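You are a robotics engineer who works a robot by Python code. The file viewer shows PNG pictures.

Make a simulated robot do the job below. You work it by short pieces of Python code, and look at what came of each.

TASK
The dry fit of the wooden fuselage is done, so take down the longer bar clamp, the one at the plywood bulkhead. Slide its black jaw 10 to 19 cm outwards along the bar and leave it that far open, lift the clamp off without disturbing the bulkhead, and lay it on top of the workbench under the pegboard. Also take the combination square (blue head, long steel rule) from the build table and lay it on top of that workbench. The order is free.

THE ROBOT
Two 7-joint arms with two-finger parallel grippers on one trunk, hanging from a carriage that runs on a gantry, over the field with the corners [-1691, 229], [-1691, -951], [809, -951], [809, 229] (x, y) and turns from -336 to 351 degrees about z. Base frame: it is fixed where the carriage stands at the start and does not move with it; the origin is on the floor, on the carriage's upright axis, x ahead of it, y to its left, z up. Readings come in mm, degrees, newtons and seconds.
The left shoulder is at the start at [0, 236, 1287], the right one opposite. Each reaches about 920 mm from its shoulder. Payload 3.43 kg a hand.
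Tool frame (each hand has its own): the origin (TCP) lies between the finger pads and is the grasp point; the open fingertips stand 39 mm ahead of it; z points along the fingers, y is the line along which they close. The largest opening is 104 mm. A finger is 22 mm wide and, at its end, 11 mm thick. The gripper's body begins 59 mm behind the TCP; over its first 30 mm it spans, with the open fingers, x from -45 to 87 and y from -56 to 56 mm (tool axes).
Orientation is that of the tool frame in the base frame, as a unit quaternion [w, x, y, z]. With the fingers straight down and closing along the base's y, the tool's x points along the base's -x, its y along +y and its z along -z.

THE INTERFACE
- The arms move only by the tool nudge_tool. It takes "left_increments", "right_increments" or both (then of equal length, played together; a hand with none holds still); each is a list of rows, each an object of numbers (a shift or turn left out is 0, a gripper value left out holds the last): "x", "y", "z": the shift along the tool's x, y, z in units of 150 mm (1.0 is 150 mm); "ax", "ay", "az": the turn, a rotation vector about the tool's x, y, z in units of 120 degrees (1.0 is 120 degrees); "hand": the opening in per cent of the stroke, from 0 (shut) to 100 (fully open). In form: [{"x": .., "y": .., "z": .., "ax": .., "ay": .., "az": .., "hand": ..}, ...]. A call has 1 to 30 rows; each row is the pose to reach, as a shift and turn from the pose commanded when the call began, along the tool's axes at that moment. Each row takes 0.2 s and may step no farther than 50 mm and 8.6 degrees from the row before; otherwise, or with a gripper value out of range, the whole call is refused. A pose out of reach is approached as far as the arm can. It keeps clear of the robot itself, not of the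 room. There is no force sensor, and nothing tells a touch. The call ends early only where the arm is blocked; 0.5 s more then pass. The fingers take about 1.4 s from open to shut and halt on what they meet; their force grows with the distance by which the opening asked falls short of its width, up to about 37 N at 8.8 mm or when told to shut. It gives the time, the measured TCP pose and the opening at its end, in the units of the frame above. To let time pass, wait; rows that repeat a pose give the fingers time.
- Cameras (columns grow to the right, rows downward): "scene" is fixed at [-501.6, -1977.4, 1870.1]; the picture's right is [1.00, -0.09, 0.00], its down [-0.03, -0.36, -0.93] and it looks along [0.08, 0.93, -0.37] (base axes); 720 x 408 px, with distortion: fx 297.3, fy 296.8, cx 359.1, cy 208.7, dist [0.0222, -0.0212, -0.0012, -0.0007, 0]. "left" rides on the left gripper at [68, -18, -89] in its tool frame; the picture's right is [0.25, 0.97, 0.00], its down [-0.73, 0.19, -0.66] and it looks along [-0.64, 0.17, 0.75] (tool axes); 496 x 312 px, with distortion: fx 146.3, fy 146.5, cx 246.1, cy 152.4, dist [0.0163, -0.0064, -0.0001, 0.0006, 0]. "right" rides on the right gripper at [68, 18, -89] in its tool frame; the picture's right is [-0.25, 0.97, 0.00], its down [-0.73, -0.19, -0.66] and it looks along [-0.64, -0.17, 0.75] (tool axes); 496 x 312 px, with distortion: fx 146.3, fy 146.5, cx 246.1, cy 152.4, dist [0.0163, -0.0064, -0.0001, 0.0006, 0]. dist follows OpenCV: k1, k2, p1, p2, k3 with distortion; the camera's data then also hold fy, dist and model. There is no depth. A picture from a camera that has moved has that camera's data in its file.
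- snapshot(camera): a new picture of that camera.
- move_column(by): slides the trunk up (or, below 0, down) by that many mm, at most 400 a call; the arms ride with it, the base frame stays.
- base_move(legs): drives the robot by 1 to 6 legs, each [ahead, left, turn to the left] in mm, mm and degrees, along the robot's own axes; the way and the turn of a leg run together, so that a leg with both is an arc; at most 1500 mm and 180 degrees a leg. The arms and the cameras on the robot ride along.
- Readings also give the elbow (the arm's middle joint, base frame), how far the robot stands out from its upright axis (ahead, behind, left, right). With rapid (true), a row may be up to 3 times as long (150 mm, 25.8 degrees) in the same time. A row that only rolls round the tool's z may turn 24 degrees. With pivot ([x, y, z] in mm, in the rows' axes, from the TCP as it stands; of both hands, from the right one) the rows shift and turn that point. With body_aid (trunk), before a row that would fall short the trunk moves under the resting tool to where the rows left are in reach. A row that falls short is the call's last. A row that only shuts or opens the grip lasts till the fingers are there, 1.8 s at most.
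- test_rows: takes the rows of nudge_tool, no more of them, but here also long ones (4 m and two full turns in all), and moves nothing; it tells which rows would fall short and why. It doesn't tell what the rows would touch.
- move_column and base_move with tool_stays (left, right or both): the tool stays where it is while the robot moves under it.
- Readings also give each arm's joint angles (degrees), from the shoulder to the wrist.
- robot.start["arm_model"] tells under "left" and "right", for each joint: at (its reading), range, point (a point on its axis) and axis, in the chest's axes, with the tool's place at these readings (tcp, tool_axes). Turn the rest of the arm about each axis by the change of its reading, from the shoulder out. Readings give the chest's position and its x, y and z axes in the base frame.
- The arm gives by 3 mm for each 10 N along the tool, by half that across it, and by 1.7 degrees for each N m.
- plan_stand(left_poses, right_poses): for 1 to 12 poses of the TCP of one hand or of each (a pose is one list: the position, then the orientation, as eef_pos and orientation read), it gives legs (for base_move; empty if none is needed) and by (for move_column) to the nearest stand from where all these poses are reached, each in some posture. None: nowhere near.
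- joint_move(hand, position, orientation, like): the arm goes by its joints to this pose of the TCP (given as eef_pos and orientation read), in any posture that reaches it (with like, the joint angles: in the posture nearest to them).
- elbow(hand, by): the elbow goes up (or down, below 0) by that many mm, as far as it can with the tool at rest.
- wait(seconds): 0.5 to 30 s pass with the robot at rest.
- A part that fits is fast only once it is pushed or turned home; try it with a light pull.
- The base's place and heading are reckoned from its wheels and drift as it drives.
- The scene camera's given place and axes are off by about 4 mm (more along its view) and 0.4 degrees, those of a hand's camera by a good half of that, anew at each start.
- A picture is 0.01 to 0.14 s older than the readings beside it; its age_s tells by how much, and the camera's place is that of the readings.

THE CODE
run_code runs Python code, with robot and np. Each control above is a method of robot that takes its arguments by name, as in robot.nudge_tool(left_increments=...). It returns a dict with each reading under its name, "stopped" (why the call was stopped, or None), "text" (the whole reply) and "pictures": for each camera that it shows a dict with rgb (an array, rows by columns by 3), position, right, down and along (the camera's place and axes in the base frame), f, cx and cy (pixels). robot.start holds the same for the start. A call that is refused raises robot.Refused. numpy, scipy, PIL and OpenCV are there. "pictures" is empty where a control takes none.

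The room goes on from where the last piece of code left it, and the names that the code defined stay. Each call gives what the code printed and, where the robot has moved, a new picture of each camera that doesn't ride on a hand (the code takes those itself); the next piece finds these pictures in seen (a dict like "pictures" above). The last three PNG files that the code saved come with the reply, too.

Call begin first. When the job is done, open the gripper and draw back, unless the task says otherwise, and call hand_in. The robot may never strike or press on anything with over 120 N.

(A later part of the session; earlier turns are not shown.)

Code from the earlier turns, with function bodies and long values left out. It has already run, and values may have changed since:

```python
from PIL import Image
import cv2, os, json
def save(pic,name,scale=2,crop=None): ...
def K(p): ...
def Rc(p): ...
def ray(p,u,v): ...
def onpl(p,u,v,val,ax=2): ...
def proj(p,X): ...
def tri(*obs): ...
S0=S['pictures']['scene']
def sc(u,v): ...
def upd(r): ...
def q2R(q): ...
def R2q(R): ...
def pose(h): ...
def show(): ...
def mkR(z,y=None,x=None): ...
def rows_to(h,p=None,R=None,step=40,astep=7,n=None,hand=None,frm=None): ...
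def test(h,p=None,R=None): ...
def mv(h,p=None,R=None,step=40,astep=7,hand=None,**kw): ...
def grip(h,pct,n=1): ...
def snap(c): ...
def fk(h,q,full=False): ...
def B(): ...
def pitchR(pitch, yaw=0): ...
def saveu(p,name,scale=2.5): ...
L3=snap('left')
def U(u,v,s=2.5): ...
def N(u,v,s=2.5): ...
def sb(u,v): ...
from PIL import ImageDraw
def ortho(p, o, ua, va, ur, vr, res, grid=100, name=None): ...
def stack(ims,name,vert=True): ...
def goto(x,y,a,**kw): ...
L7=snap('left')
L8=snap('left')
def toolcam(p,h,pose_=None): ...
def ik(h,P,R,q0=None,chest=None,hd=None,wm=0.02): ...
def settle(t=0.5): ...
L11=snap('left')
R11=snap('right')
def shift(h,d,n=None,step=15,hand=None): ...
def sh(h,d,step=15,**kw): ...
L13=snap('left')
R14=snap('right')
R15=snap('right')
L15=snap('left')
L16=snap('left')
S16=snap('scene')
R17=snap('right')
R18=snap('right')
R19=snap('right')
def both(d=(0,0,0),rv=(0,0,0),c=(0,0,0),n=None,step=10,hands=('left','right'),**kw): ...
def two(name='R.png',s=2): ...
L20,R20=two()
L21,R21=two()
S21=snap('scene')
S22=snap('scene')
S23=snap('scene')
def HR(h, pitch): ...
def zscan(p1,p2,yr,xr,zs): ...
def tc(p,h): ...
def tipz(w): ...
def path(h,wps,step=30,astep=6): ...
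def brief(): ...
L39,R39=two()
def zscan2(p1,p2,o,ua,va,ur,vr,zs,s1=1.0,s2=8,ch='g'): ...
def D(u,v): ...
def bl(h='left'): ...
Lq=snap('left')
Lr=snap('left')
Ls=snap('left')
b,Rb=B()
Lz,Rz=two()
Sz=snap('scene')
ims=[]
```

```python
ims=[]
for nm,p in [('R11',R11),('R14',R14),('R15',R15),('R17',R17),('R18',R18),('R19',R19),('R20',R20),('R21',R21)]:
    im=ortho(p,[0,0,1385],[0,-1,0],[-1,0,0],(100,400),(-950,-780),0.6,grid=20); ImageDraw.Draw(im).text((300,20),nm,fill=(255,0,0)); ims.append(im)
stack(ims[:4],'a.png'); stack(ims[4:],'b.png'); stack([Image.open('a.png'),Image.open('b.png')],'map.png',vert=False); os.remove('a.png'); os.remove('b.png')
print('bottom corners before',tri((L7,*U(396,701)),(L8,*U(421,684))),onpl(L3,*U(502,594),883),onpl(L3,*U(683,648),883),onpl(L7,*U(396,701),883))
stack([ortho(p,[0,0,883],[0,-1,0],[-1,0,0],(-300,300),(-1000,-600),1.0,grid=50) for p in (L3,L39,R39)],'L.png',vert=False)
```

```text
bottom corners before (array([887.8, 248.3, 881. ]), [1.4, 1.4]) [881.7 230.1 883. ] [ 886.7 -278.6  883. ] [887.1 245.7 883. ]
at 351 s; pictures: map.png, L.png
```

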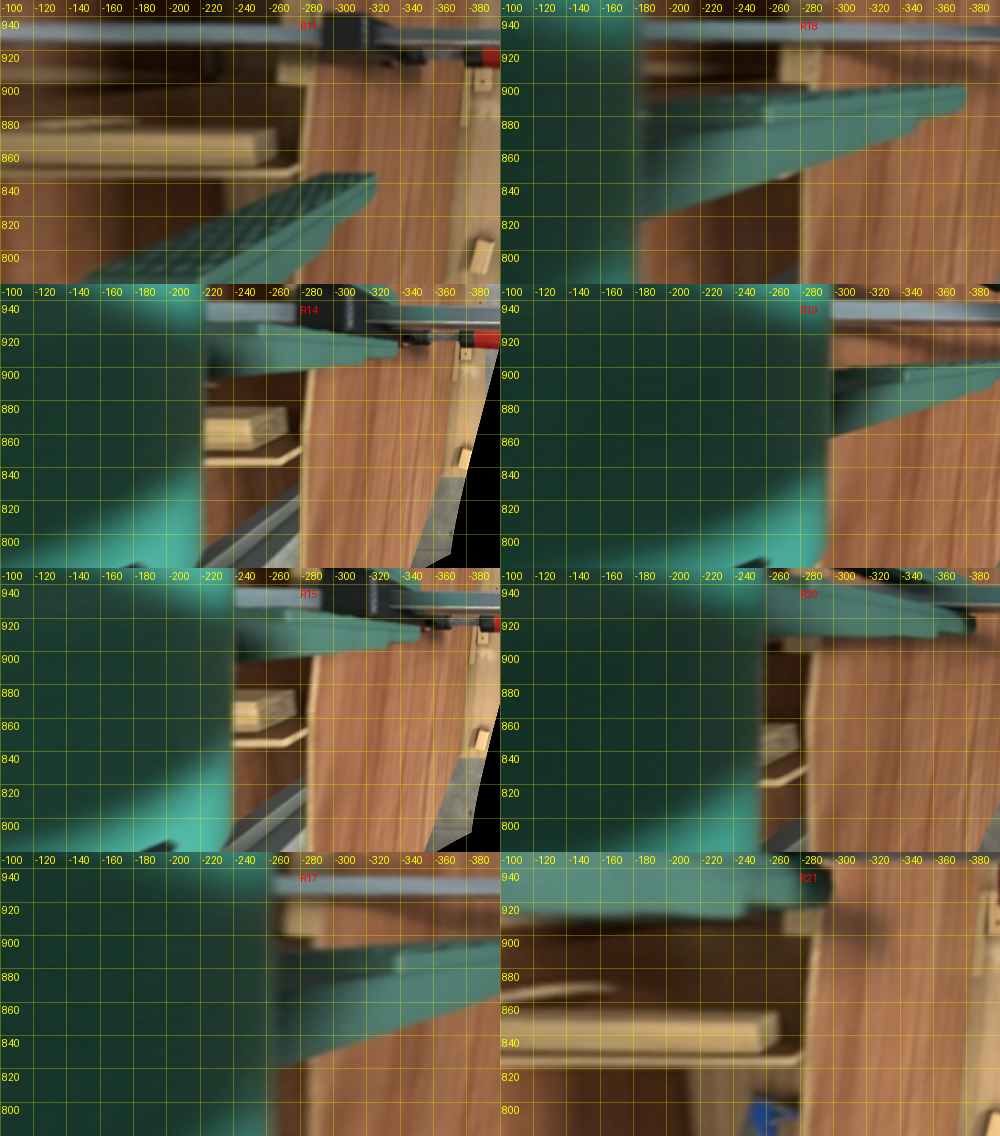

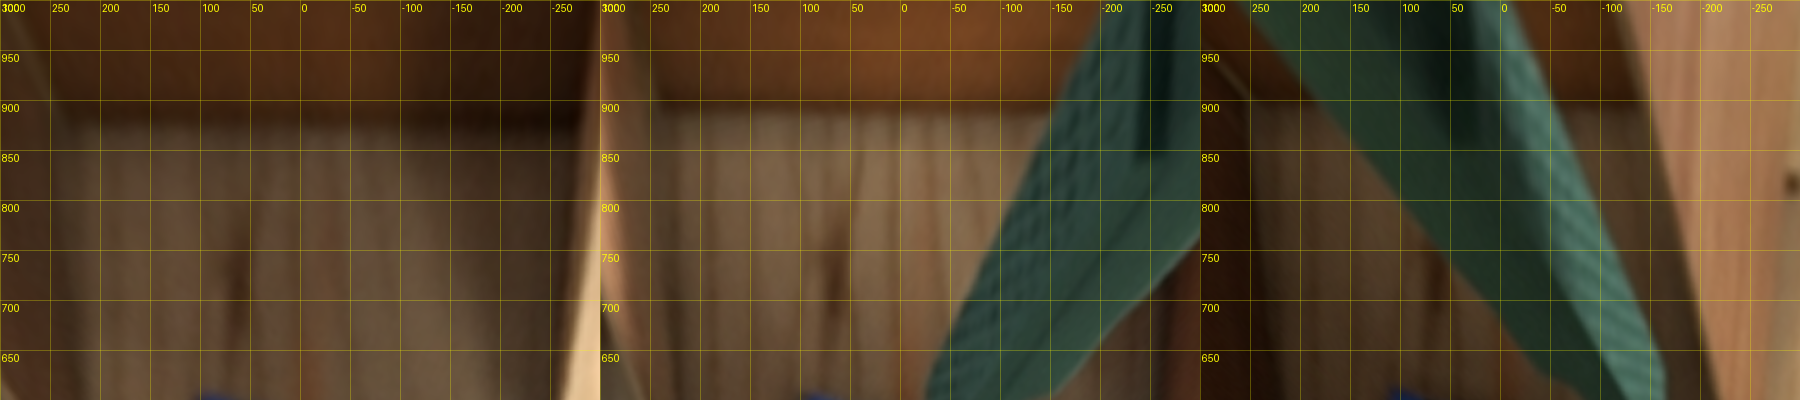

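Request:
hand_in()

```text
Handed in.
```

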